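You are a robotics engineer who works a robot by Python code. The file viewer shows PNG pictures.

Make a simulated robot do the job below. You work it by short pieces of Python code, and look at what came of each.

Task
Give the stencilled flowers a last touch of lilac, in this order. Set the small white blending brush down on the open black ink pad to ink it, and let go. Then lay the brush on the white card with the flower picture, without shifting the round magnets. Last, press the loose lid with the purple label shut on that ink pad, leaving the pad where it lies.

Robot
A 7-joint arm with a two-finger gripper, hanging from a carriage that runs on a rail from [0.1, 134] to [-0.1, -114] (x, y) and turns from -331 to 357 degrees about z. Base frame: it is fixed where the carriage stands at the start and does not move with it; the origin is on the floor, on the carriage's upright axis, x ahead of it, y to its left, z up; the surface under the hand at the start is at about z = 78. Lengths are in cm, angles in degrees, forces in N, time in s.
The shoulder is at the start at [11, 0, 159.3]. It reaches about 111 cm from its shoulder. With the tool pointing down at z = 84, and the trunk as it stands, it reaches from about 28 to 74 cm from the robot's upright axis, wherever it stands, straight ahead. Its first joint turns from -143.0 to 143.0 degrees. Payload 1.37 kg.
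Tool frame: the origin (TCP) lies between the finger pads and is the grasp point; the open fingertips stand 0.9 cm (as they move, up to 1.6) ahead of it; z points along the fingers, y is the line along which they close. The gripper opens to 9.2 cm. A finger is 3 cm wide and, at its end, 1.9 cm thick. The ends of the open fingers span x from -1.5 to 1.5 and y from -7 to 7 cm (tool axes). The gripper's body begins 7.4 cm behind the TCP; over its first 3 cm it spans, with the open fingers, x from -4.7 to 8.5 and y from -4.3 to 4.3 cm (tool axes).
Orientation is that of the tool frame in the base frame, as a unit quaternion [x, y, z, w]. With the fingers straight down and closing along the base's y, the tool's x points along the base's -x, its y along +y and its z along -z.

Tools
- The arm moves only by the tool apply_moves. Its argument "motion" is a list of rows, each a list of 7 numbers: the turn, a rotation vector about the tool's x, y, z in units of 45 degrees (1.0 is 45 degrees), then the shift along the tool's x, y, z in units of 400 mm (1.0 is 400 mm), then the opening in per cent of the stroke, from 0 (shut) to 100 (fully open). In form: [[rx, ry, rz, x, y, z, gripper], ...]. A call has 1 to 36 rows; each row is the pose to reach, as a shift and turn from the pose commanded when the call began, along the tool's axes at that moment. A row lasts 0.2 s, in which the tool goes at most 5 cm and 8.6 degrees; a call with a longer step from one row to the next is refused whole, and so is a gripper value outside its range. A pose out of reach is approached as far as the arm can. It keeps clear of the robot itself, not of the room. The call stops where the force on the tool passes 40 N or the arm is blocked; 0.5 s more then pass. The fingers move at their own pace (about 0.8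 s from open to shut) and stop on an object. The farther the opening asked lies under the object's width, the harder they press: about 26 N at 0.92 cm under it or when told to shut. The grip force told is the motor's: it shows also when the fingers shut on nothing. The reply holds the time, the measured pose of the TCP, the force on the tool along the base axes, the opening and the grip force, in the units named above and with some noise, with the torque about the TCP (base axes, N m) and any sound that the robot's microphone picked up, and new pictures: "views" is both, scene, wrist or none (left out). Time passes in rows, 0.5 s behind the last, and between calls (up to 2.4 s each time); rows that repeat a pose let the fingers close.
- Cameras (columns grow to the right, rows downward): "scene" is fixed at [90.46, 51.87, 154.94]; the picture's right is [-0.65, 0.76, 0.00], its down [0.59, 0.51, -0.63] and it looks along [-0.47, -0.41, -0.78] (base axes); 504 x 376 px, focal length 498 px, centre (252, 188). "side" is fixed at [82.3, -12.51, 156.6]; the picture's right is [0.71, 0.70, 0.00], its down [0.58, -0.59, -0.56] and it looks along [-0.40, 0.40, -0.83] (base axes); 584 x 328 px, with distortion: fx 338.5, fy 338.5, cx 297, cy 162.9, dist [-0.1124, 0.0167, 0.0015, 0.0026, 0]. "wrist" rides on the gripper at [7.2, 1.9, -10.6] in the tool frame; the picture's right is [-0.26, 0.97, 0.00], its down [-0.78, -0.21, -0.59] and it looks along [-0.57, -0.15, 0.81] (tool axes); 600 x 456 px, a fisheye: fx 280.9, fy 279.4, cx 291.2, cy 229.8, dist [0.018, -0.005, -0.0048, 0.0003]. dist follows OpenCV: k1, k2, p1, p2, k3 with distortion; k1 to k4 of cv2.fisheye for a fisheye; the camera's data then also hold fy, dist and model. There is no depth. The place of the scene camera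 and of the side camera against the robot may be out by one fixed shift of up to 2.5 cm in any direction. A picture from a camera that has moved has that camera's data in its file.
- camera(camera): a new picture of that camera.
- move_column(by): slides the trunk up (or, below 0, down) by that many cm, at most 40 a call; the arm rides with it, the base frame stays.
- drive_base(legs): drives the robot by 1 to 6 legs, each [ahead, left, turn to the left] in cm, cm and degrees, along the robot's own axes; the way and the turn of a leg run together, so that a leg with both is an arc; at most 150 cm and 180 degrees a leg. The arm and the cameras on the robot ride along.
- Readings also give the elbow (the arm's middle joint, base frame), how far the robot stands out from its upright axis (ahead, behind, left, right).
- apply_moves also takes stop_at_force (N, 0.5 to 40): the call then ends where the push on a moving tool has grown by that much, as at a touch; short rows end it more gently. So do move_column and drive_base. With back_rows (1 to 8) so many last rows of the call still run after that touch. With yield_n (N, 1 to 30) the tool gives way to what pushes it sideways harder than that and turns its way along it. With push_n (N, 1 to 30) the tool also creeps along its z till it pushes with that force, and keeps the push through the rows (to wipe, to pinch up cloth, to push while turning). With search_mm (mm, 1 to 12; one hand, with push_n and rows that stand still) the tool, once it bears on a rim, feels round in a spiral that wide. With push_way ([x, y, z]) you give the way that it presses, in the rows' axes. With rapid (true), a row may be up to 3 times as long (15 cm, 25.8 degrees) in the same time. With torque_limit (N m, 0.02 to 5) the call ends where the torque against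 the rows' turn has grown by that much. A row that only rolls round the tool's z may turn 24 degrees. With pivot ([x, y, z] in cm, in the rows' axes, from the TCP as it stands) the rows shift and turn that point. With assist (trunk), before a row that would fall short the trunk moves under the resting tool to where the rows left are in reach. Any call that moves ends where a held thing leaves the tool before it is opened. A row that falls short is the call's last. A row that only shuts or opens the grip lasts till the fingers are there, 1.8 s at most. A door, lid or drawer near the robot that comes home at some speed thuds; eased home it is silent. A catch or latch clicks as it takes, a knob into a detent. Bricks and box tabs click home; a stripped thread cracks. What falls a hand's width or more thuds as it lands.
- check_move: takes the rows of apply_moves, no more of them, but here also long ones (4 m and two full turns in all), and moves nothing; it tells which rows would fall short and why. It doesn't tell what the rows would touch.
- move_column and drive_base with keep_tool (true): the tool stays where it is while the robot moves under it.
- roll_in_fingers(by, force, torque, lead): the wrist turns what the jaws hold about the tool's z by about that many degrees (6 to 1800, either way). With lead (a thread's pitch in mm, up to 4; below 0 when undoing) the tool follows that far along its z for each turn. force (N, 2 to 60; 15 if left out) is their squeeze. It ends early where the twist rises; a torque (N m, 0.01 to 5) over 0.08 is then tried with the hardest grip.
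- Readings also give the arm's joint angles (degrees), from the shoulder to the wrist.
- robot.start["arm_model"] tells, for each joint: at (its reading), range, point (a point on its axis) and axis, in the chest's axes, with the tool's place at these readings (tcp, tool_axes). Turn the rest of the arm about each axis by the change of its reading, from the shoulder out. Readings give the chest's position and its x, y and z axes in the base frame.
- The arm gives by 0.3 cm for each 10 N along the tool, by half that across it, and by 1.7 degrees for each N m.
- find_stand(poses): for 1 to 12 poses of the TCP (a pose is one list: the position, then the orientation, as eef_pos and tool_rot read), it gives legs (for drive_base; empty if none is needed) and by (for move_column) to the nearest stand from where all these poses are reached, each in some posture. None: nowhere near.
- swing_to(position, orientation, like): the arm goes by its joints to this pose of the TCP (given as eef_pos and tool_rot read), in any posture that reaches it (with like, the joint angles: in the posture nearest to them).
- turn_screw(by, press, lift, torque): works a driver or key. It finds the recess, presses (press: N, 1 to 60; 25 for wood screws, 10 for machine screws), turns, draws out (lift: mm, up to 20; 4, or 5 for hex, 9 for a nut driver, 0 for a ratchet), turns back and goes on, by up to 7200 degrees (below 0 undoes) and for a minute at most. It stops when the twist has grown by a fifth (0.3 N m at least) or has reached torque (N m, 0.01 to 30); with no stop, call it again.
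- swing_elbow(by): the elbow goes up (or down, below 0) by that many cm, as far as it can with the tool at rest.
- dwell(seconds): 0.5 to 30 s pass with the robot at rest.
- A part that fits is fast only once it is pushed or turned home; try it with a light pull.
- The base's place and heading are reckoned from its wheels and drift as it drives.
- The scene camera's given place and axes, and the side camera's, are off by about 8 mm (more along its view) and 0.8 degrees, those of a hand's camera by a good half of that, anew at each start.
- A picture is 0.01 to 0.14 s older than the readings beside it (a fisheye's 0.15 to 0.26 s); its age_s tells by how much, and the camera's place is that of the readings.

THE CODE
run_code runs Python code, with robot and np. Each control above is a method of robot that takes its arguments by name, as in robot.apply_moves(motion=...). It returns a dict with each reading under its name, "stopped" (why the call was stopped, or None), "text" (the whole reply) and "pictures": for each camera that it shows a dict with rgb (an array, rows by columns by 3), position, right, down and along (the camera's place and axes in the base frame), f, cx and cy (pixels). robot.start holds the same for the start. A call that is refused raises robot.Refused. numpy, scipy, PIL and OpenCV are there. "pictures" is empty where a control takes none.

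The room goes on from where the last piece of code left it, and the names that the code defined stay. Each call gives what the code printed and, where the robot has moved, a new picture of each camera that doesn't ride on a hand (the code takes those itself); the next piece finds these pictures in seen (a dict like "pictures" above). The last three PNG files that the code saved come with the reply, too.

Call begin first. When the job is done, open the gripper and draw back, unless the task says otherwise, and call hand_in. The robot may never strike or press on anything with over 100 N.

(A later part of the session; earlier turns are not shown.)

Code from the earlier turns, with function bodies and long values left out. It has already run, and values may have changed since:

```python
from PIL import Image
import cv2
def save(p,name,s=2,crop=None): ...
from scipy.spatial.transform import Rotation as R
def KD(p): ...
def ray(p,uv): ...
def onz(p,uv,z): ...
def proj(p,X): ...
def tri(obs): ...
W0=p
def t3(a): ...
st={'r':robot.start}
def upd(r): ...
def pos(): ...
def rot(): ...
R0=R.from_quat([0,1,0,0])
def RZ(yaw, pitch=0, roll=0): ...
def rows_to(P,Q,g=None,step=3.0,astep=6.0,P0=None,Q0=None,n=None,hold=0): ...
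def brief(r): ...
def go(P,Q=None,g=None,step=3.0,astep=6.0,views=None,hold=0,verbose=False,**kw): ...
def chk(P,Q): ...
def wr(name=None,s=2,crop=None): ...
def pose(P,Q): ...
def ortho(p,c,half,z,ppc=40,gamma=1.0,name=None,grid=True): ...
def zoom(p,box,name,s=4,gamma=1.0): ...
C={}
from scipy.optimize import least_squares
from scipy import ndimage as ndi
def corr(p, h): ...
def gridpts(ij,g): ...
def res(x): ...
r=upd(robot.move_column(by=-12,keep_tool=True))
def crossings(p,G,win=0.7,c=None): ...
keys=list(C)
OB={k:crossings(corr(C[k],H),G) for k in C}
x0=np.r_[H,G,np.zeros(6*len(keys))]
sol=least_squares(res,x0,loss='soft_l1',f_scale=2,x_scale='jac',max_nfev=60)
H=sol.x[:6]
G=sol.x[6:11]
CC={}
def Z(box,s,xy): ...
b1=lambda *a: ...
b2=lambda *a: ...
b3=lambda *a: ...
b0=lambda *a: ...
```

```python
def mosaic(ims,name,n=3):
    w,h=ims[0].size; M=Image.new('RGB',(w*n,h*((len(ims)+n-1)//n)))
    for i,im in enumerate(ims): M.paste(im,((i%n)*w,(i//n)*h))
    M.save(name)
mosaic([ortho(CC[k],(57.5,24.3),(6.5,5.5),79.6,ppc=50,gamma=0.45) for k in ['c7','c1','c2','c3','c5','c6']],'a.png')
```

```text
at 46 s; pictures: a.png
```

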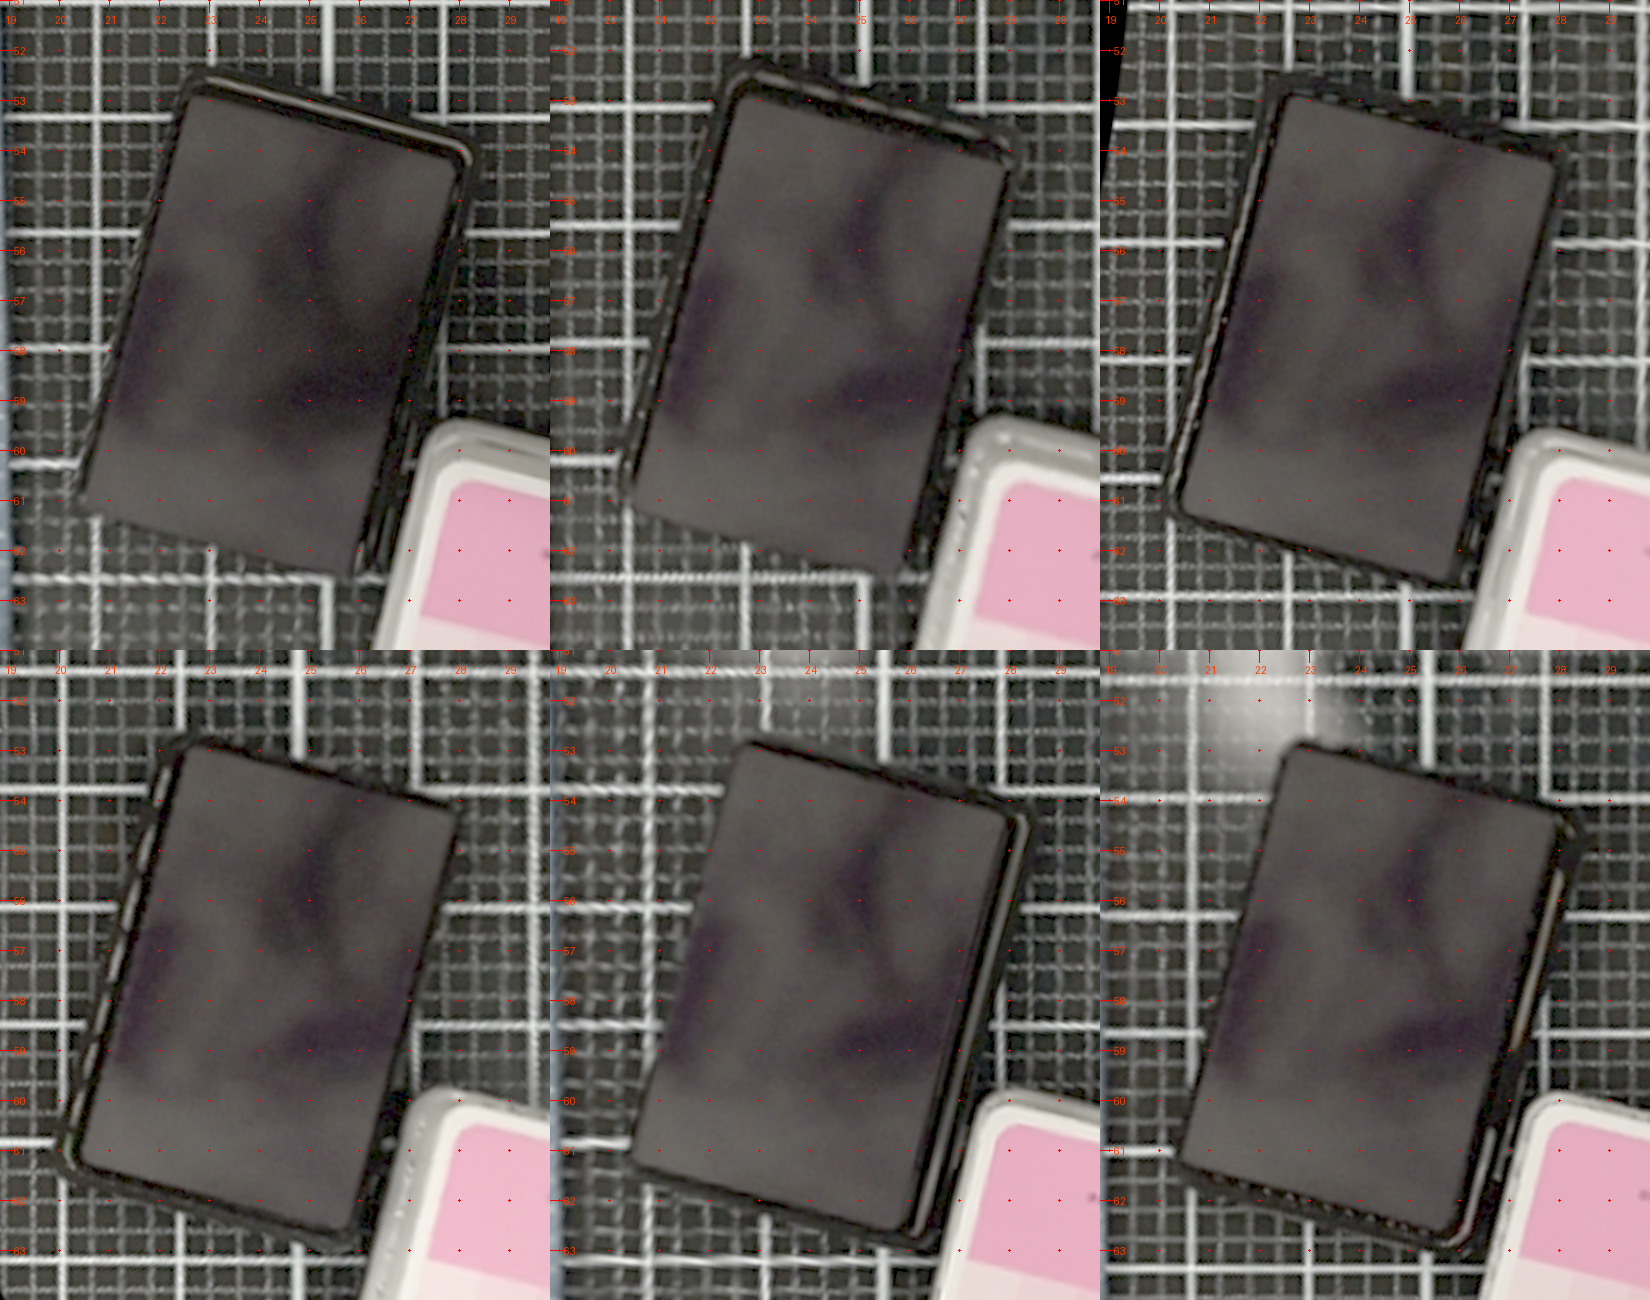

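```python
def loc(p,verbose=True):
    q=corr(p,H); ob=crossings(q,G)
    if len(ob)<8: 
        print('few',len(ob)); return q
    f=lambda e: np.r_[((proj(corr(q,e),gridpts(ob[:,:2],G))-ob[:,2:])/0.3).ravel(),e[:3]/0.004,e[3:]/0.1]
    s=least_squares(f,np.zeros(6),loss='cauchy',f_scale=1.5,x_scale='jac'); q2=corr(q,s.x)
    rr=np.linalg.norm(proj(q2,gridpts(ob[:,:2],G))-ob[:,2:],axis=1)
    # true tool pose implied
    M1=np.array([q['right'],q['down'],q['along']]).T; M2=np.array([q2['right'],q2['down'],q2['along']]).T
    dR=M2@M1.T; q2['tcp']=q2['position']+dR@(pos()-q['position']); q2['Q']=R.from_matrix(dR)*rot()
    if verbose: print('loc n',len(ob),'med',np.median(rr).round(2),'tcp true',q2['tcp'],'d',q2['tcp']-pos(),'ypr',(q2['Q']*R0.inv()).as_euler('ZYX',degrees=True))
    return q2
def grip(g,n=3,**kw):
    st['g']=g
    r=upd(robot.apply_moves(motion=[[0,0,0,0,0,0,float(g)]]*n,**kw)); brief(r); return r
go([76,14,83],RZ(-55.3),astep=8,g=13)
go([76,14,80.4],RZ(-55.3),hold=2)
r=go([76,14,79.0],RZ(-55.3),step=0.1,stop_at_force=2.5)
q=loc(wr('a.png'))
r=robot.dwell(seconds=1);upd(r);brief(r)
go([76,14,82],RZ(-55.3))
```

```text
t 48.7 pos [75.89, 14.09, 83.17] ypr [-55.28   0.16   0.3 ] F [-0.1, -0.7, 0.8] M [0.01, 0.01, 0.01] w 1.34 ff 3.5 stop None
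t 49.4 pos [76.04, 13.92, 80.3] ypr [-55.28  -0.12  -0.72] F [0.0, -0.3, 0.3] M [-0.01, 0.0, -0.03] w 1.34 ff 3.4 stop None
t 50.7 pos [76.09, 13.91, 80.0] ypr [-55.44  -0.05  -0.1 ] F [-1.0, 0.1, 0.4] M [0.03, 0.02, 0.03] w 1.34 ff 3.6 stop stopped in row 4: the force on the tool changed by as much as was asked; the commanded pose now lies on the row's line, as far along as the tool got
clock: 50.7
eef_pos: [76.09, 13.91, 80.0]
tool_rot: [0.465, 0.885, -0.001, 0.0]
contact_force: [-1.0, 0.1, 0.4]
moment: [0.03, 0.02, 0.03]
width: 1.34
finger_force: 3.6
joint angles: [24.8, 31.6, -19.2, -8.6, 3.4, -19.8, 67.0]
elbow: [58.38, 10.46, 119.69]
joints allow a turn about the tool's z of: [120.0, -240.0]
trunk travel left (down, up): [-23.3, 34.8]
robot x, y, heading: [-0.08, 11.93, -0.1]
stands out: [81.9, 14.0, 11.8, 14.3]
chest position: [-0.03, 12.16, 131.51]
chest axes: [[1.0, 0.0, 0.0], [0.0, 1.0, 0.0], [0.0, 0.0, 1.0]]
stopped in row 4: the force on the tool changed by as much as was asked; the commanded pose now lies on the row's line, as far along as the tool got
loc n 25 med 0.08 tcp true [76.15 13.92 79.99] d [ 0.06  0.01 -0.01] ypr [-55.49  -0.14  -0.04]
t 51.7 pos [76.09, 13.91, 80.0] ypr [-55.44  -0.05  -0.1 ] F [-0.9, -0.4, 0.8] M [-0.02, 0.01, 0.0] w 1.34 ff 2.9 stop None
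t 52.6 pos [76.19, 14.1, 81.74] ypr [-55.44  -0.35   0.31] F [-0.8, -0.8, 1.5] M [0.0, 0.0, 0.0] w 1.34 ff 3.4 stop stopped in row 1: the held thing left the tool; the commanded pose is now the measured one
clock: 52.6
eef_pos: [76.19, 14.1, 81.74]
tool_rot: [0.465, 0.885, 0.001, 0.004]
contact_force: [-0.8, -0.8, 1.5]
moment: [0.0, 0.0, 0.0]
width: 1.34
finger_force: 3.4
joint angles: [25.5, 32.8, -20.2, -9.4, 6.1, -19.4, 66.8]
elbow: [58.78, 10.47, 121.37]
joints allow a turn about the tool's z of: [120.0, -240.0]
trunk travel left (down, up): [-23.3, 34.8]
robot x, y, heading: [-0.08, 11.93, -0.1]
stands out: [81.8, 14.0, 11.8, 14.7]
chest position: [-0.02, 12.16, 131.51]
chest axes: [[1.0, 0.0, 0.0001], [0.0, 1.0, 0.0], [-0.0001, 0.0, 1.0]]
stopped in row 1: the held thing left the tool; the commanded pose is now the measured one
at 53 s; pictures: scene, side, a.png
```

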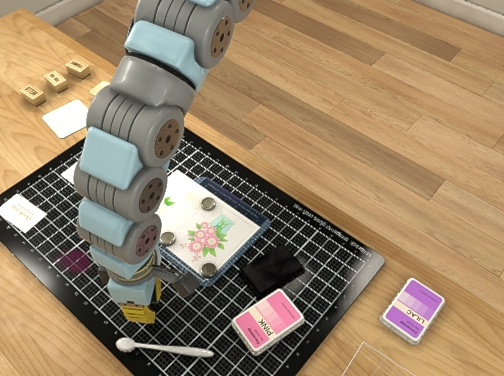

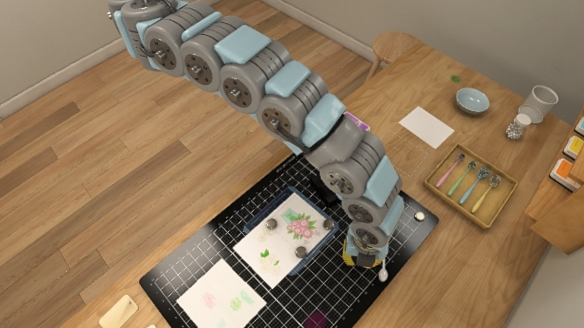

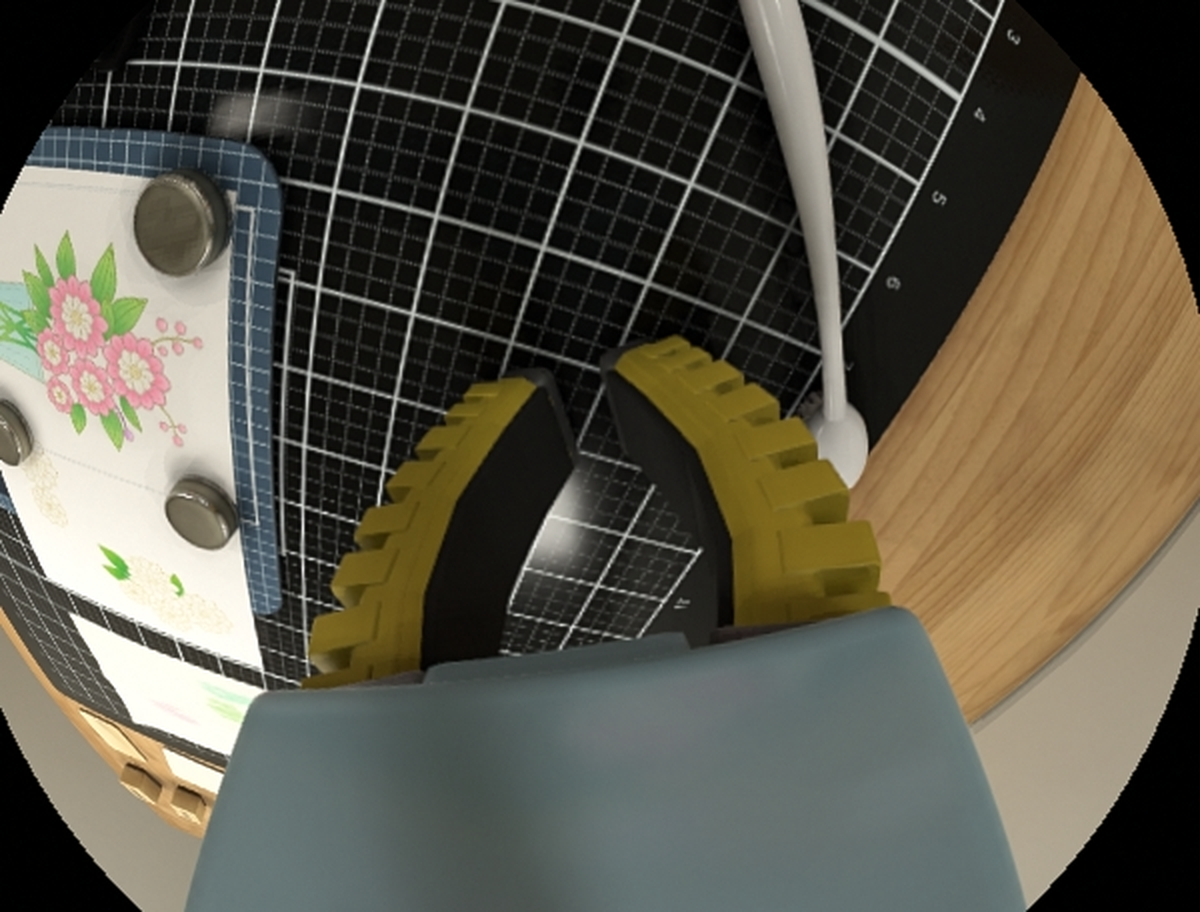

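```python
def intool(q,uv,axis,val):
    d=q['Q'].inv().apply(ray(q,uv)); o=q['Q'].inv().apply(q['position']-q['tcp'])
    return o+d*((val-o[axis])/d[:,axis])[:,None]
qt=q
uv=np.array([(545,370),(577,462),(604,365),(622,460)])/2
for zz in (1.0,1.6,2.0): print(zz,intool(q,uv,2,zz).round(2).tolist())
zoom(q,(230,150,370,260),'a.png',8,0.6)
go([76,14,80.6],RZ(-55.3),hold=2)
r=go([76,14,79.2],RZ(-55.3),step=0.1,stop_at_force=5)
r=robot.dwell(seconds=1);upd(r);brief(r)
q=loc(wr());zoom(q,(230,150,370,260),'b.png',8,0.6)
```

```text
1.0 [[1.67, -0.66, 1.0], [-1.08, -0.64, 1.0], [1.45, 0.69, 1.0], [-1.32, 0.49, 1.0]]
1.6 [[1.39, -0.78, 1.6], [-1.51, -0.76, 1.6], [1.15, 0.64, 1.6], [-1.75, 0.43, 1.6]]
2.0 [[1.2, -0.86, 2.0], [-1.79, -0.85, 2.0], [0.96, 0.6, 2.0], [-2.05, 0.39, 2.0]]
t 53.3 pos [75.79, 13.8, 80.5] ypr [-55.44  -0.01  -0.26] F [0.7, 0.2, 0.7] M [0.01, -0.02, 0.03] w 1.34 ff 3.6 stop None
t 55.5 pos [75.98, 13.98, 80.14] ypr [-55.28   0.05  -0.15] F [0.3, 1.7, -0.1] M [0.0, 0.02, 0.0] w 1.34 ff 3.7 stop stopped in row 9: the force on the tool changed by as much as was asked; the commanded pose now lies on the row's line, as far along as the tool got
clock: 55.5
eef_pos: [75.98, 13.98, 80.14]
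tool_rot: [0.464, 0.886, -0.001, -0.001]
contact_force: [0.3, 1.7, -0.1]
moment: [0.0, 0.02, 0.0]
width: 1.34
finger_force: 3.7
joint angles: [24.4, 31.7, -18.9, -8.7, 3.5, -19.8, 66.8]
elbow: [58.67, 10.67, 119.6]
joints allow a turn about the tool's z of: [120.0, -240.0]
trunk travel left (down, up): [-23.3, 34.8]
robot x, y, heading: [-0.08, 11.93, -0.1]
stands out: [81.9, 14.0, 11.8, 14.1]
chest position: [-0.03, 12.16, 131.51]
chest axes: [[1.0, 0.0, 0.0], [0.0, 1.0, 0.0], [0.0, 0.0, 1.0]]
stopped in row 9: the force on the tool changed by as much as was asked; the commanded pose now lies on the row's line, as far along as the tool got
t 56.5 pos [75.97, 13.97, 80.14] ypr [-55.28   0.05  -0.15] F [0.1, 0.2, 0.1] M [0.03, -0.04, 0.0] w 1.34 ff 3.7 stop None
loc n 26 med 0.1 tcp true [75.87 14.01 80.22] d [-0.1   0.04  0.08] ypr [-55.28   0.16  -0.1 ]
at 57 s; pictures: scene, side, a.png, b.png
```

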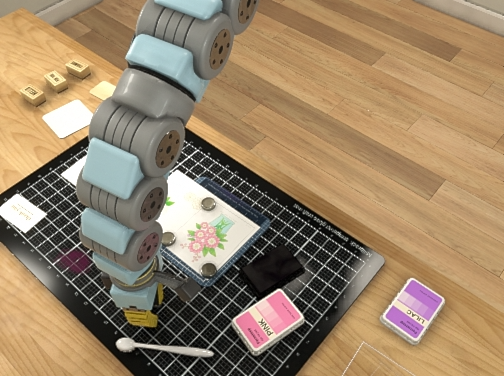

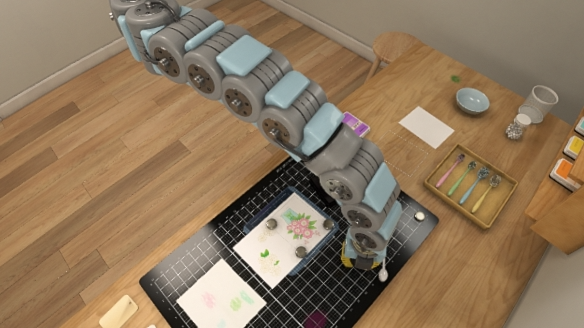

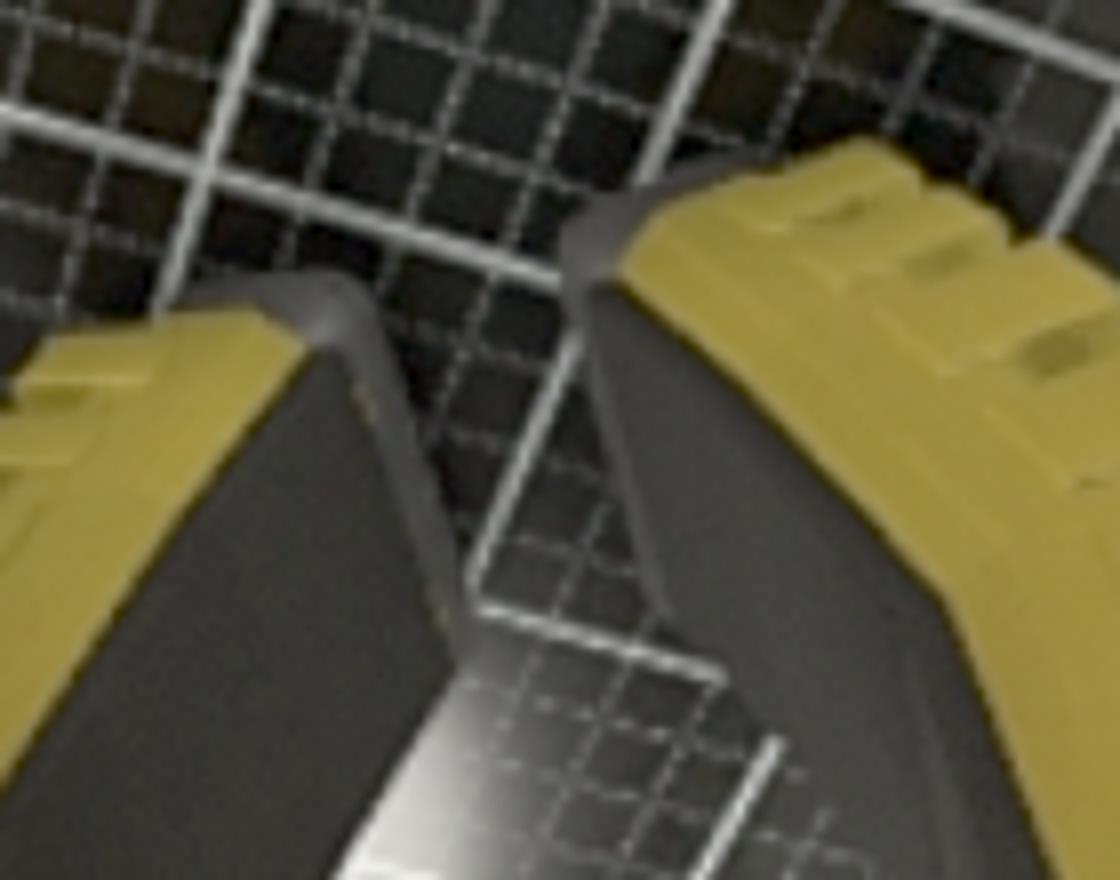

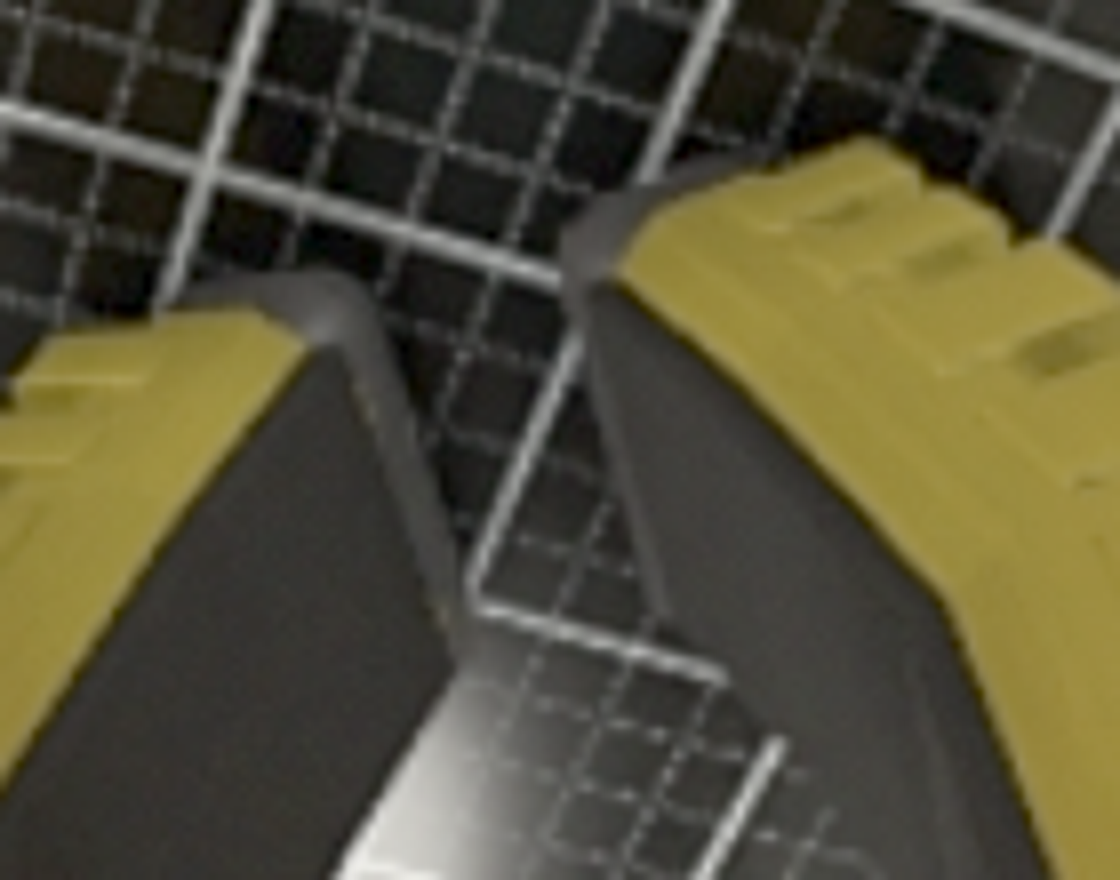

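```python
print(qt['position'],q['position'])
print(np.array([qt['right'],qt['down'],qt['along']]).round(4).tolist());print(np.array([q['right'],q['down'],q['along']]).round(4).tolist())
a=crossings(qt,G);b=crossings(q,G)
da={(int(i),int(j)):(u,v) for i,j,u,v in a};db={(int(i),int(j)):(u,v) for i,j,u,v in b}
for k in da:
    if k in db: print(k,np.array(da[k]),np.array(db[k])-da[k])
r=robot.camera(camera='wrist');print(r.keys(),r['text'])
print(r['pictures']['wrist']['position'], pos()+rot().apply([7.2,1.9,-10.6]))
```

```text
[73.52 20.84 90.58] [73.55 20.82 90.59]
[[0.9423, 0.3347, -0.003], [0.2712, -0.7582, 0.593], [0.1962, -0.5596, -0.8052]]
[[0.9426, 0.334, -0.0056], [0.2724, -0.759, 0.5914], [0.1933, -0.5589, -0.8064]]
(6, 6) [53.65 42.15] [ 0.75 -0.27]
(7, 6) [89.2  31.25] [ 0.64 -0.  ]
(8, 6) [130.34  34.61] [0.54 0.  ]
(9, 6) [178.84  41.91] [ 0.42 -0.  ]
(9, 7) [166.84  94.97] [ 0.41 -0.11]
(9, 8) [158.89 143.83] [ 0.39 -0.15]
(9, 9) [154.21 186.42] [ 0.35 -0.19]
(9, 10) [151.75 222.56] [ 0.35 -0.16]
(9, 11) [150.86 252.68] [ 0.28 -0.09]
(9, 12) [150.83 277.57] [ 0.28 -0.06]
(9, 13) [151.4  298.44] [0.35 0.03]
(10, 6) [233.2   54.02] [ 0.29 -0.02]
(10, 7) [217.72 107.62] [ 0.31 -0.11]
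(10, 8) [205.91 156.52] [ 0.31 -0.13]
(10, 9) [197.34 198.73] [ 0.29 -0.14]
(11, 5) [311.06  17.53] [ 0.15 -0.01]
(11, 6) [290.08  70.95] [ 0.2  -0.06]
(11, 7) [271.16 123.35] [ 0.23 -0.1 ]
(11, 8) [255.23 170.89] [ 0.22 -0.11]
(12, 5) [367.5   40.47] [ 0.11 -0.06]
(12, 6) [345.08  91.51] [ 0.15 -0.09]
(12, 7) [323.37 141.13] [ 0.19 -0.1 ]
(12, 8) [291.89 182.24] [ 0.22 -0.09]
(12, 11) [261.98 283.66] [0.16 0.05]
(12, 12) [253.42 305.71] [-0.04  0.06]
(12, 13) [252.29 325.4 ] [-0.31  0.01]
dict_keys(['stopped', 'text', 'taken', 'pictures']) taken
[73.72 20.93 90.48] [73.46 20.98 90.74]
at 57 s; pictures: none, as the robot has not moved
```

```python
for i in range(4):
    p=wr(); print(p['position'],np.round(p['along'],4).tolist(),np.round(p['right'],4).tolist())
for i in range(4):
    r=upd(robot.apply_moves(motion=[[0,0,0,0,0,0,13.]],views='wrist')); p=r['pictures']['wrist']
    print(r['eef_pos'],r['tool_rot'],p['position'],rot().inv().apply(p['position']-pos()),loc(p,False)['position'])
```

```text
[73.72 20.93 90.48] [0.1949, -0.5579, -0.8067] [0.9431, 0.3325, -0.0021]
[73.72 20.93 90.48] [0.1949, -0.5579, -0.8067] [0.9431, 0.3325, -0.0021]
[73.72 20.93 90.48] [0.1949, -0.5579, -0.8067] [0.9431, 0.3325, -0.0021]
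[73.72 20.93 90.48] [0.1949, -0.5579, -0.8067] [0.9431, 0.3325, -0.0021]
[75.97, 13.97, 80.14] [0.464, 0.886, -0.001, -0.001] [73.72 20.93 90.48] [  7.01   2.09 -10.34] [73.55 20.82 90.59]
[75.97, 13.97, 80.14] [0.464, 0.886, -0.001, -0.001] [73.72 20.93 90.48] [  7.01   2.09 -10.34] [73.55 20.82 90.59]
[75.97, 13.97, 80.14] [0.464, 0.886, -0.001, -0.001] [73.72 20.93 90.48] [  7.01   2.09 -10.34] [73.55 20.82 90.59]
[75.97, 13.97, 80.14] [0.464, 0.886, -0.001, -0.001] [73.72 20.93 90.48] [  7.01   2.09 -10.34] [73.55 20.82 90.59]
at 58 s; pictures: scene, side
```

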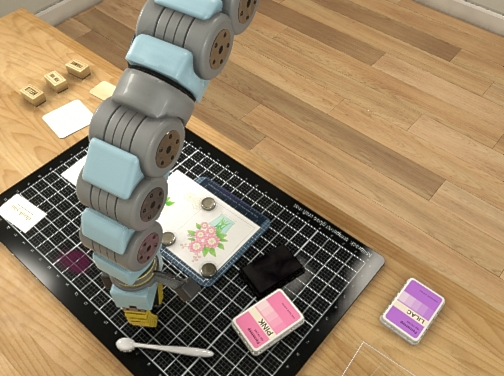

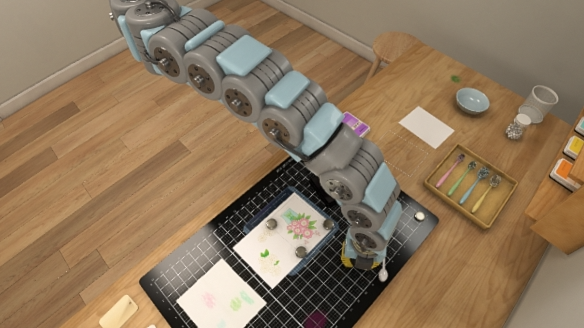

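```python
a15,a36=np.radians(15),np.radians(36)
al=np.array([-np.sin(a36)*np.cos(a15),-np.sin(a36)*np.sin(a15),np.cos(a36)]);ri=np.array([-np.sin(a15),np.cos(a15),0]);dn=np.cross(al,ri)
camT=corr({'position':np.array([7.2,1.92,-10.6]),'right':ri,'down':dn,'along':al,**{k:W0[k] for k in('f','fy','cx','cy','dist','model')}},H)
MT=np.array([camT['right'],camT['down'],camT['along']]).T
def toolof(q):
    M=np.array([q['right'],q['down'],q['along']]).T
    Q=R.from_matrix(M@MT.T); return q['position']-Q.apply(camT['position']),Q
def ypr(Q): return (Q*R0.inv()).as_euler('ZYX',degrees=True)
for k in CC:
    P,Q=toolof(CC[k]); print(k,P,ypr(Q))
P,Q=toolof(q);print(P,ypr(Q))
def intool(uv,axis,val):
    d=ray(camT,uv);o=camT['position']; return o+d*((val-o[axis])/d[:,axis])[:,None]
fz=lambda *a:Z((230,150),8,a)
print('right',intool([fz(562,240),fz(580,290),fz(620,275),fz(700,175),fz(865,140),fz(940,595),(733/2,540/2)],0,1.5))
print('left',intool([fz(345,275),fz(365,310),fz(310,345),fz(190,290),fz(45,340),(458/2,500/2),(425/2,600/2)],0,1.5))
print('far',intool([fz(670,615),fz(470,650)],0,-1.5))
```

```text
c0 [59.11 25.81 89.14] [ 0.04  0.35 -0.1 ]
c1 [56.09 28.92 88.9 ] [49.48 -0.25 -0.18]
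c2 [56.05 29.9  89.02] [94.5  -0.12  0.11]
c3 [55.02 26.79 89.11] [134.58  -0.25  -0.2 ]
c4 [58.19 23.86 89.08] [-45.28  -0.03   0.16]
c5 [57.1  22.79 88.9 ] [-89.84  -0.21   0.04]
c6 [55.02 23.86 88.9 ] [-129.97   -0.25   -0.1 ]
c7 [60.   25.86 84.93] [-0.03  0.09 -0.23]
c8 [68.   23.91 99.13] [-15.12  -0.21   0.23]
b0 [78.02 20.94 89.98] [-54.98  -0.34  -0.59]
b1 [80.22 19.83 84.88] [-55.51  -0.05   0.44]
b2 [78.1  19.89 86.05] [34.94 -0.15 -0.02]
b3 [73.56 16.93 83.84] [34.81 -0.18 -0.11]
[76.09 13.9  79.99] [-55.58  -0.08  -0.12]
right [[ 1.5   0.66  1.23]
 [ 1.5   0.75  0.54]
 [ 1.5   0.98  0.61]
 [ 1.5   1.52  1.69]
 [ 1.5   2.53  1.67]
 [ 1.5   2.21 -2.96]
 [ 1.5   2.4  -5.24]]
left [[ 1.5  -0.67  1.45]
 [ 1.5  -0.52  0.92]
 [ 1.5  -0.83  0.64]
 [ 1.5  -1.7   1.79]
 [ 1.5  -2.65  1.6 ]
 [ 1.5  -2.05 -3.05]
 [ 1.5  -2.18 -5.37]]
far [[-1.5   0.66  1.52]
 [-1.5  -0.72  1.6 ]]
at 58 s; pictures: none, as the robot has not moved
```

```python
tip=np.array([83.17,14.21]);tail=np.array([74.67,26.49]);bd=(tail-tip)/np.linalg.norm(tail-tip);bn=np.array([-bd[1],bd[0]])
print(np.degrees(np.arctan2(-bd[1],-bd[0])))
def edges(q,s,zc):
    t=np.arange(-1.6,1.6,0.02); X=np.c_[tip+s*bd+t[:,None]*bn,np.full(len(t),zc)]
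    uv=proj(q,X).astype(np.float32); im=np.array(q['rgb'],np.uint8).min(2)
    v=cv2.remap(im,uv[None,:,0],uv[None,:,1],cv2.INTER_LINEAR)[0].astype(float)
    c=len(t)//2; c=c-15+np.argmax(ndi.uniform_filter1d(v,15)[c-15:c+15]); th=v[c]*0.45
    a=c
    while a>0 and v[a]>th:a-=1
    b=c
    while b<len(t)-1 and v[b]>th:b+=1
    return t[a],t[b]
for s in [4,5,6,7,8,9,10,11,12,13,14]:
    out=[];A=[];B=[]
    for k in ['b0','b1','b2','b3']:
        if k=='b3' and s>11: continue
        a,b=edges(CC[k],s,78.8); o=CC[k]['position']; on=(o[:2]-tip)@bn; oz=o[2]-78.8
        m=(a+b)/2; sl=(on-m)/oz
        A.append([1,-sl]);B.append(m); out.append(round((b-a)/np.hypot(1,sl),2))
    x=np.linalg.lstsq(np.array(A),np.array(B),rcond=None)[0]
    print(s,'lat',x[0].round(2),'z',(78.8+x[1]).round(2),out)
```

```text
-55.309699164571576
4 lat -0.09 z 79.18 [np.float64(0.6), np.float64(0.67), np.float64(0.78), np.float64(0.55)]
5 lat -0.08 z 79.22 [np.float64(0.62), np.float64(0.61), np.float64(0.58), np.float64(0.55)]
6 lat -0.06 z 79.35 [np.float64(0.66), np.float64(0.65), np.float64(0.63), np.float64(0.93)]
7 lat -0.05 z 79.08 [np.float64(0.76), np.float64(0.75), np.float64(0.73), np.float64(0.67)]
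8 lat -0.04 z 79.01 [np.float64(0.88), np.float64(0.85), np.float64(0.82), np.float64(0.77)]
9 lat -0.03 z 79.07 [np.float64(1.0), np.float64(0.97), np.float64(0.96), np.float64(1.09)]
10 lat -0.02 z 78.83 [np.float64(1.12), np.float64(1.11), np.float64(1.06), np.float64(0.95)]
11 lat 0.0 z 78.76 [np.float64(1.18), np.float64(1.19), np.float64(1.11), np.float64(1.01)]
12 lat 0.01 z 78.61 [np.float64(1.22), np.float64(1.23), np.float64(1.15)]
13 lat -0.03 z 78.44 [np.float64(1.28), np.float64(1.29), np.float64(1.08)]
14 lat 0.03 z 78.5 [np.float64(1.02), np.float64(0.95), np.float64(0.95)]
at 58 s; pictures: none, as the robot has not moved
```

```python
def here(name=None,s=2,crop=None,verbose=True):
    p=wr(name,s,crop); q=corr(p,H); ob=crossings(q,G)
    if len(ob)<10:
        print('few crossings',len(ob)); P,Q=toolof(q); print('cam-based',P,ypr(Q)); st['q']=q; return q
    f=lambda e: np.r_[((proj(corr(q,e),gridpts(ob[:,:2],G))-ob[:,2:])/0.3).ravel(),e[:3]/0.004,e[3:]/0.15]
    s_=least_squares(f,np.zeros(6),loss='cauchy',f_scale=1.5,x_scale='jac'); q2=corr(q,s_.x)
    rr=np.linalg.norm(proj(q2,gridpts(ob[:,:2],G))-ob[:,2:],axis=1)
    P,Q=toolof(q2)
    if verbose: print('HERE n',len(ob),'med',np.median(rr).round(2),P,ypr(Q),'was',st.get('P'))
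    st['P'],st['Q'],st['q']=P,Q,q2
    return q2
def mv(P,Q=None,g=None,step=3.0,astep=6.0,hold=0,**kw):
    Q=st['Q'] if Q is None else Q
    if g is not None: st['g']=g
    rows=rows_to(P,Q,step=step,astep=astep,hold=hold,P0=st['P'],Q0=st['Q'])
    assert len(rows)<=36,len(rows)
    r=upd(robot.apply_moves(motion=rows,**kw)); brief(r)
    if 'short' in r['text'] or 'reach' in r['text'] or 'sound' in r['text'] or 'heard' in r['text']: print(r['text'])
    if r['stopped']: st['P'],st['Q']=pos(),rot()
    else: st['P'],st['Q']=np.array(P,float),Q
    return r
here()
mv([76,14,83],RZ(-55.3),g=13)
gp=tip+10.0*bd-0.02*bn; print(gp)
mv([*gp,83],RZ(-55.3),g=35,hold=2)
here()
mv([*gp,81.0],RZ(-55.3),step=1,hold=2)
q=here('a.png')
```

```text
HERE n 27 med 0.09 [76.1  13.9  79.99] [-55.58  -0.09  -0.11] was None
t 58.6 pos [76.0, 14.08, 83.05] ypr [-54.77  -0.05   0.41] F [-0.2, 0.5, -0.1] M [0.02, 0.01, 0.0] w 1.34 ff 3.5 stop None
[77.5  22.44]
t 59.9 pos [77.21, 22.61, 83.1] ypr [-54.77  -0.05   0.41] F [-0.2, -0.5, -0.9] M [-0.01, 0.01, 0.01] w 3.29 ff 2.9 stop None
HERE n 29 med 0.06 [77.39 22.45 83.03] [-55.06  -0.14   0.4 ] was [77.5  22.44 83.  ]
t 60.9 pos [77.59, 22.66, 81.28] ypr [-55.18  -0.    -0.26] F [0.7, -0.3, -0.8] M [-0.02, 0.03, 0.01] w 3.29 ff 2.8 stop None
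HERE n 26 med 0.09 [77.51 22.56 80.99] [-55.46   0.06  -0.35] was [77.5  22.44 81.  ]
at 61 s; pictures: scene, side, a.png
```

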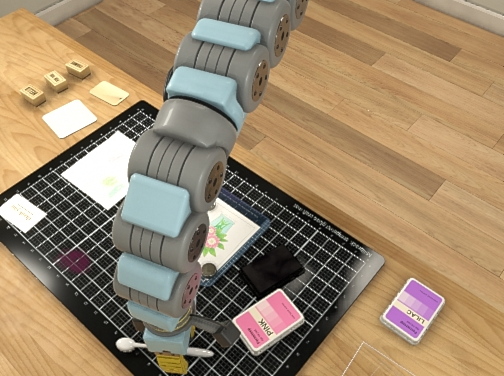

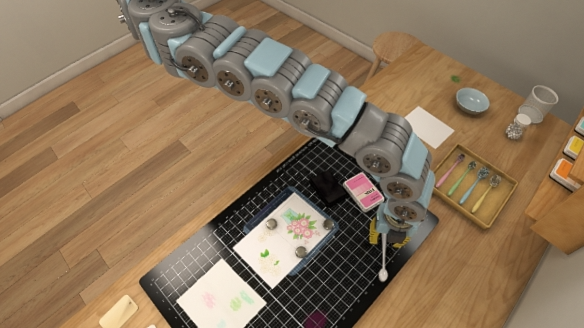

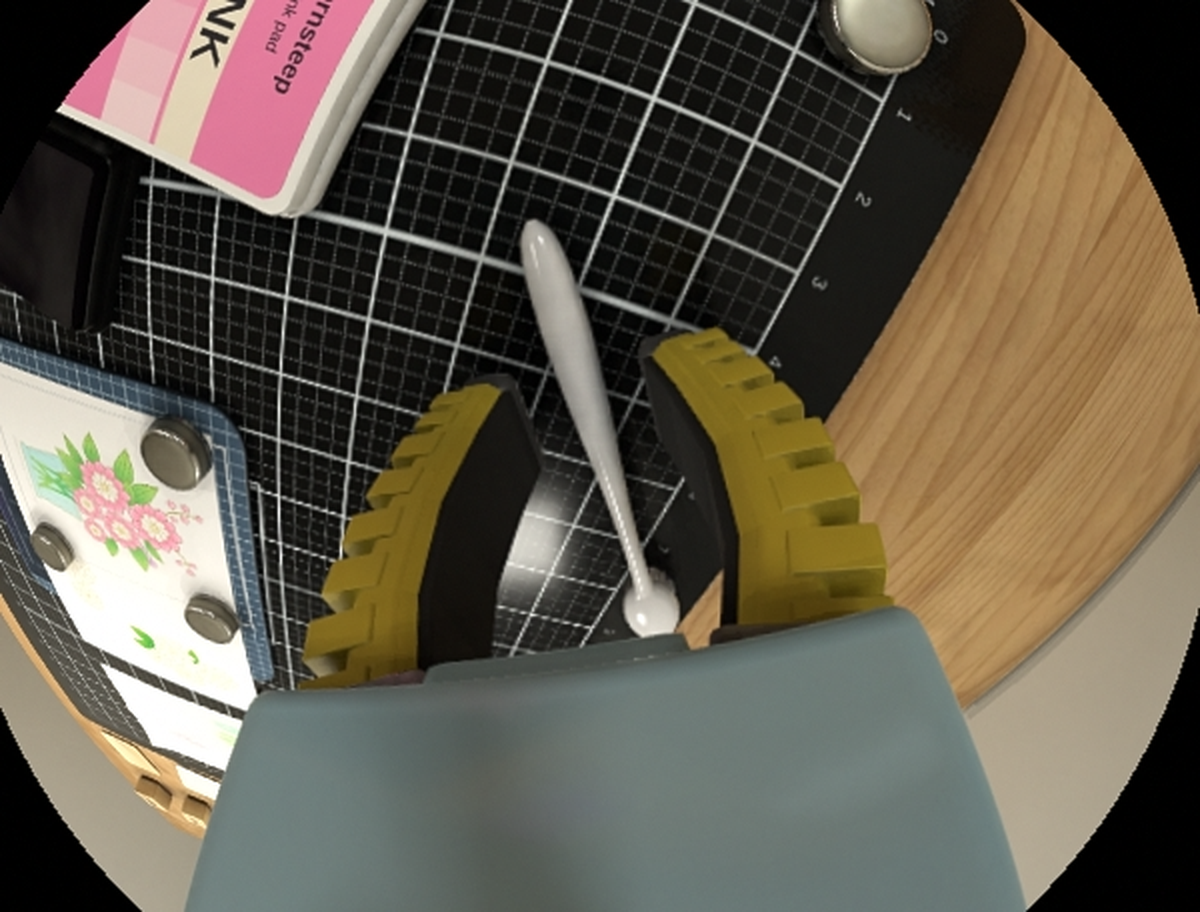

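```python
mv([*gp,80.5],RZ(-55.3),g=24,step=1,hold=2)
here()
mv([*gp,79.6],RZ(-55.3),step=0.1,stop_at_force=3)
here()
grip(14); grip(5,n=4)
q=here('a.png')
```

```text
t 61.7 pos [77.46, 22.45, 80.52] ypr [-55.18   0.06   0.36] F [0.8, -0.2, -1.0] M [0.02, 0.02, 0.03] w 2.28 ff 3.2 stop None
HERE n 26 med 0.08 [77.52 22.39 80.49] [-55.4    0.03   0.29] was [77.5  22.44 80.5 ]
t 63.5 pos [77.42, 22.46, 80.04] ypr [-55.18   0.06   0.36] F [0.4, 0.3, 1.0] M [0.0, 0.04, 0.02] w 2.28 ff 2.6 stop stopped in row 7: the force on the tool changed by as much as was asked; the commanded pose now lies on the row's line, as far along as the tool got
HERE n 26 med 0.08 [77.55 22.43 80.1 ] [-55.44  -0.01   0.25] was [77.42 22.46 80.04]
t 64.5 pos [77.42, 22.46, 80.04] ypr [-54.67   0.11   0.2 ] F [-0.3, -0.3, -0.3] M [0.03, 0.01, -0.04] w 1.46 ff 3.5 stop None
t 65.7 pos [77.43, 22.46, 80.06] ypr [-54.67   0.11   0.2 ] F [-0.3, 0.1, 0.9] M [-0.01, 0.01, -0.03] w 0.91 ff 9.1 stop None
HERE n 24 med 0.07 [77.56 22.44 80.1 ] [-54.92  -0.01   0.28] was [77.55 22.43 80.1 ]
at 66 s; pictures: scene, side, a.png
```

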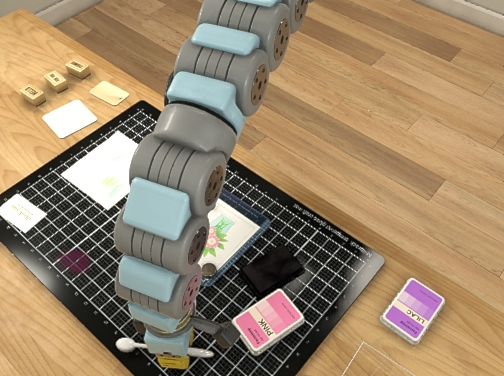

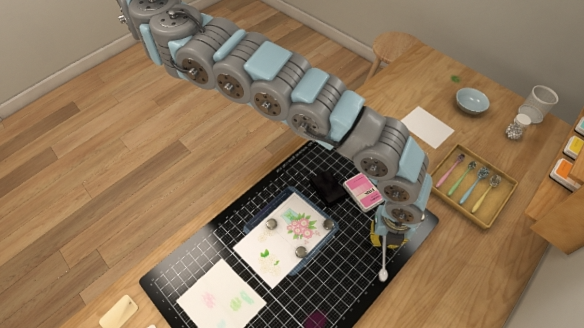

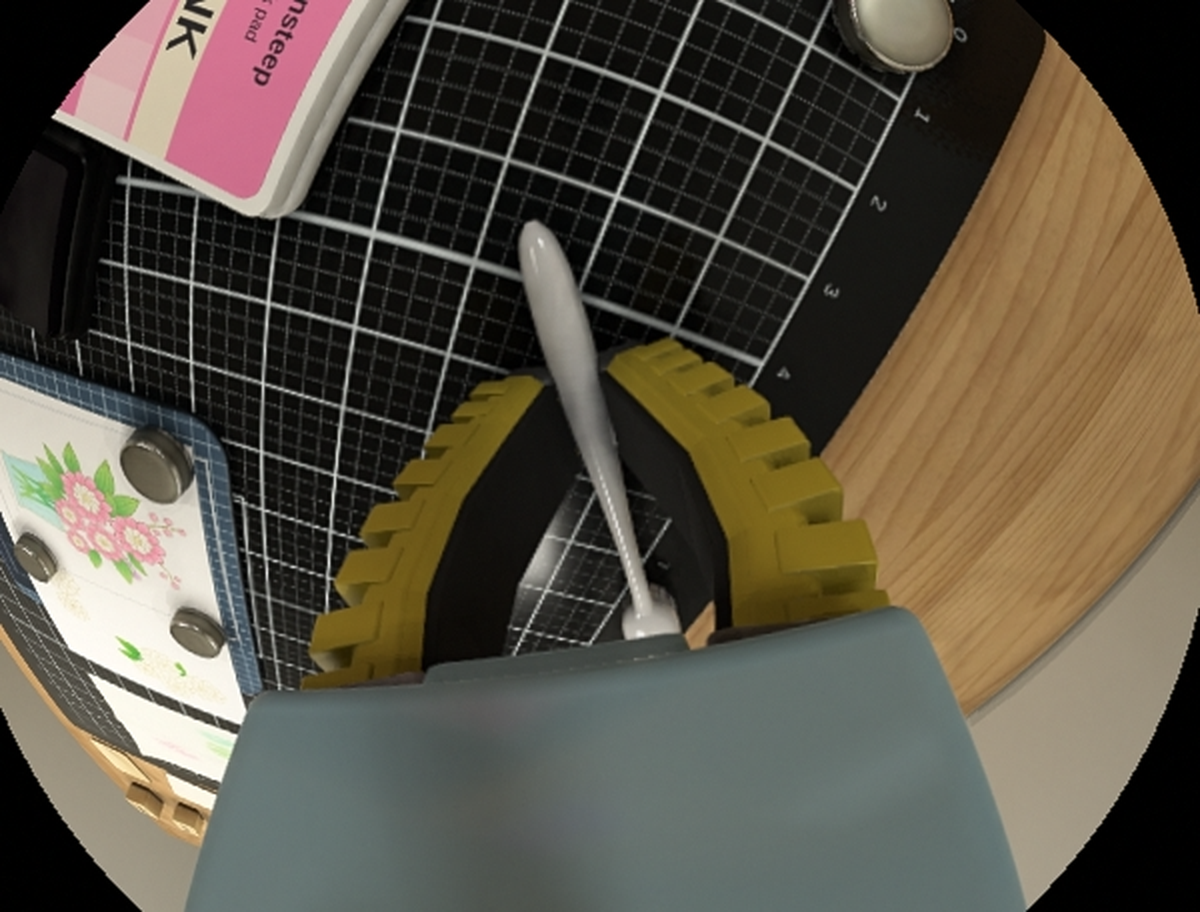

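```python
qg=q
grip(1,n=4)
qg2=here()
mv([*gp,82.0],RZ(-55.3),step=0.4,hold=2)
q=here()
mosaic([Image.fromarray(np.array(k['rgb'],np.uint8)).crop((220,90,380,340)).resize((560,875),Image.BICUBIC) for k in (qg,qg2,q)],'a.png')
```

```text
t 71.5 pos [77.43, 22.46, 80.06] ypr [-54.67   0.11   0.2 ] F [-0.4, -0.2, -0.1] M [0.01, -0.01, -0.01] w 0.91 ff 9.7 stop None
HERE n 24 med 0.07 [77.56 22.43 80.1 ] [-54.92  -0.01   0.28] was [77.56 22.44 80.1 ]
t 73.0 pos [77.32, 22.48, 82.06] ypr [-55.18  -0.    -0.26] F [-0.1, -0.3, -0.6] M [0.0, 0.01, 0.02] w 0.91 ff 9.1 stop None
HERE n 27 med 0.08 [77.49 22.4  82.05] [-55.44  -0.07  -0.12] was [77.5  22.44 82.  ]
at 73 s; pictures: scene, side, a.png
```

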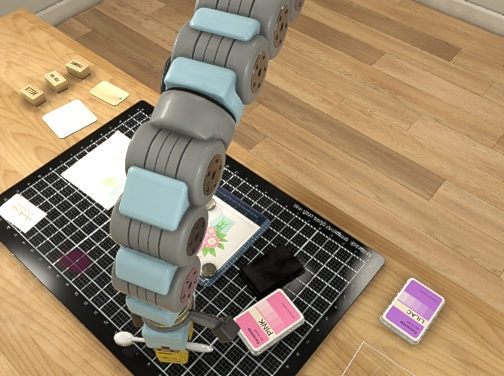

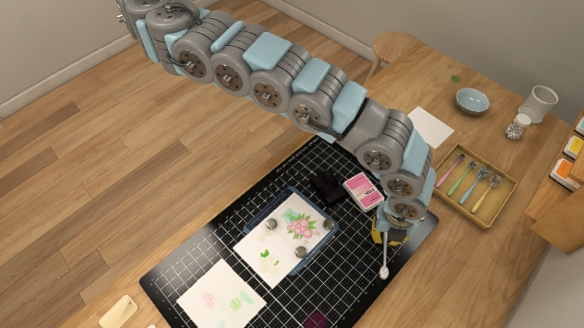

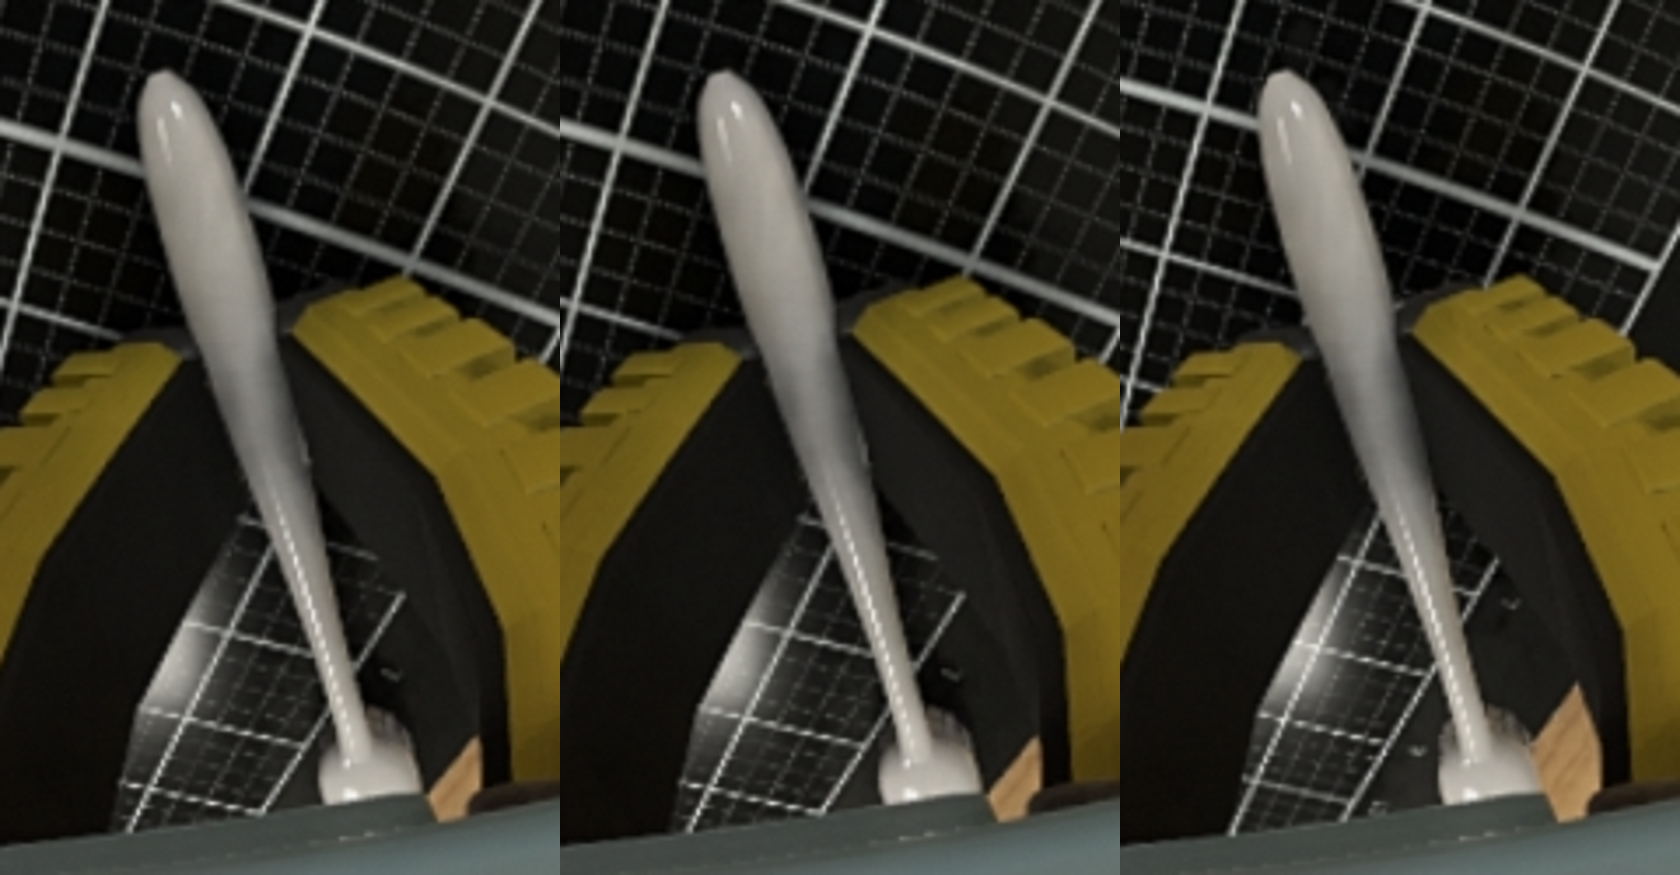

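```python
pc=np.array([57.75,24.23]);pa=np.radians(-15.1);pu=np.array([np.cos(pa),np.sin(pa)]);pv=np.array([-np.sin(pa),np.cos(pa)])
ya=-37.0; dd=np.array([np.cos(np.radians(ya)),np.sin(np.radians(ya))])
headp=pc+3.2*pu-1.15*pv; tp=headp-8.5*dd; print(headp,tp)
def ck(P,Q):
    print(robot.check_move(motion=rows_to(P,Q,step=3,astep=8,P0=st['P'],Q0=st['Q']))['text'])
mv([*gp,86.5],RZ(-55.3),step=1)
mv([68,24.5,86.5],RZ(-48),step=1.5)
r=upd(robot.move_column(by=10,keep_tool=True));brief(r)
ck([*tp,86.5],RZ(ya)); ck([*tp,81.5],RZ(ya))
```

```text
[60.54 22.29] [53.75 27.4 ]
t 74.6 pos [77.34, 22.5, 86.38] ypr [-55.18  -0.    -0.26] F [0.4, -0.2, 0.8] M [0.04, -0.02, 0.0] w 0.91 ff 8.9 stop None
t 79.3 pos [67.91, 24.69, 86.64] ypr [-47.65   0.16  -0.2 ] F [-0.3, -0.2, 1.2] M [0.05, -0.02, 0.02] w 0.91 ff 8.9 stop None
t 81.3 pos [67.86, 24.63, 86.56] ypr [-47.65   0.1   -0.05] F [0.0, -0.8, -0.3] M [0.04, 0.03, -0.01] w 0.91 ff 8.7 stop None
every row is in reach
every row is in reach
at 81 s; pictures: scene, side
```

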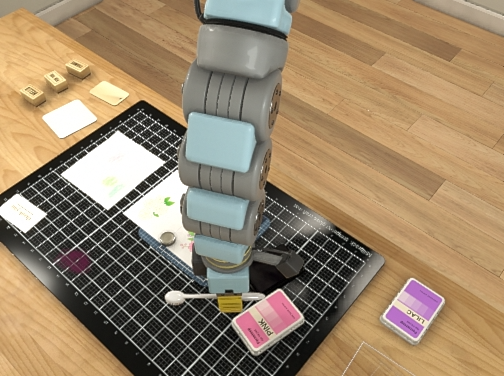

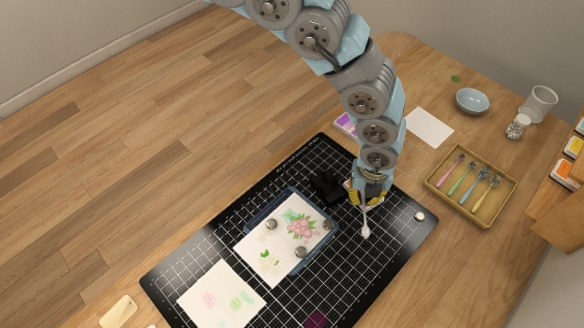

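```python
mv([*tp,86.5],RZ(ya),step=1.5,hold=1)
here()
mv([*tp,82.7],RZ(ya),step=0.8,hold=2)
q=here('a.png')
```

```text
t 88.1 pos [53.55, 27.49, 86.55] ypr [-36.83   0.29  -0.22] F [0.2, 0.0, -0.3] M [0.01, 0.0, -0.01] w 0.91 ff 9.3 stop None
HERE n 27 med 0.06 [53.78 27.37 86.66] [-37.08   0.05  -0.15] was [53.75 27.4  86.5 ]
t 89.6 pos [53.52, 27.55, 82.6] ypr [-36.83   0.36   0.  ] F [-0.4, 0.6, -0.8] M [-0.02, 0.02, 0.03] w 0.91 ff 9.0 stop None
HERE n 20 med 0.1 [53.62 27.45 82.47] [-37.08   0.23  -0.05] was [53.75 27.4  82.7 ]
at 90 s; pictures: scene, side, a.png
```

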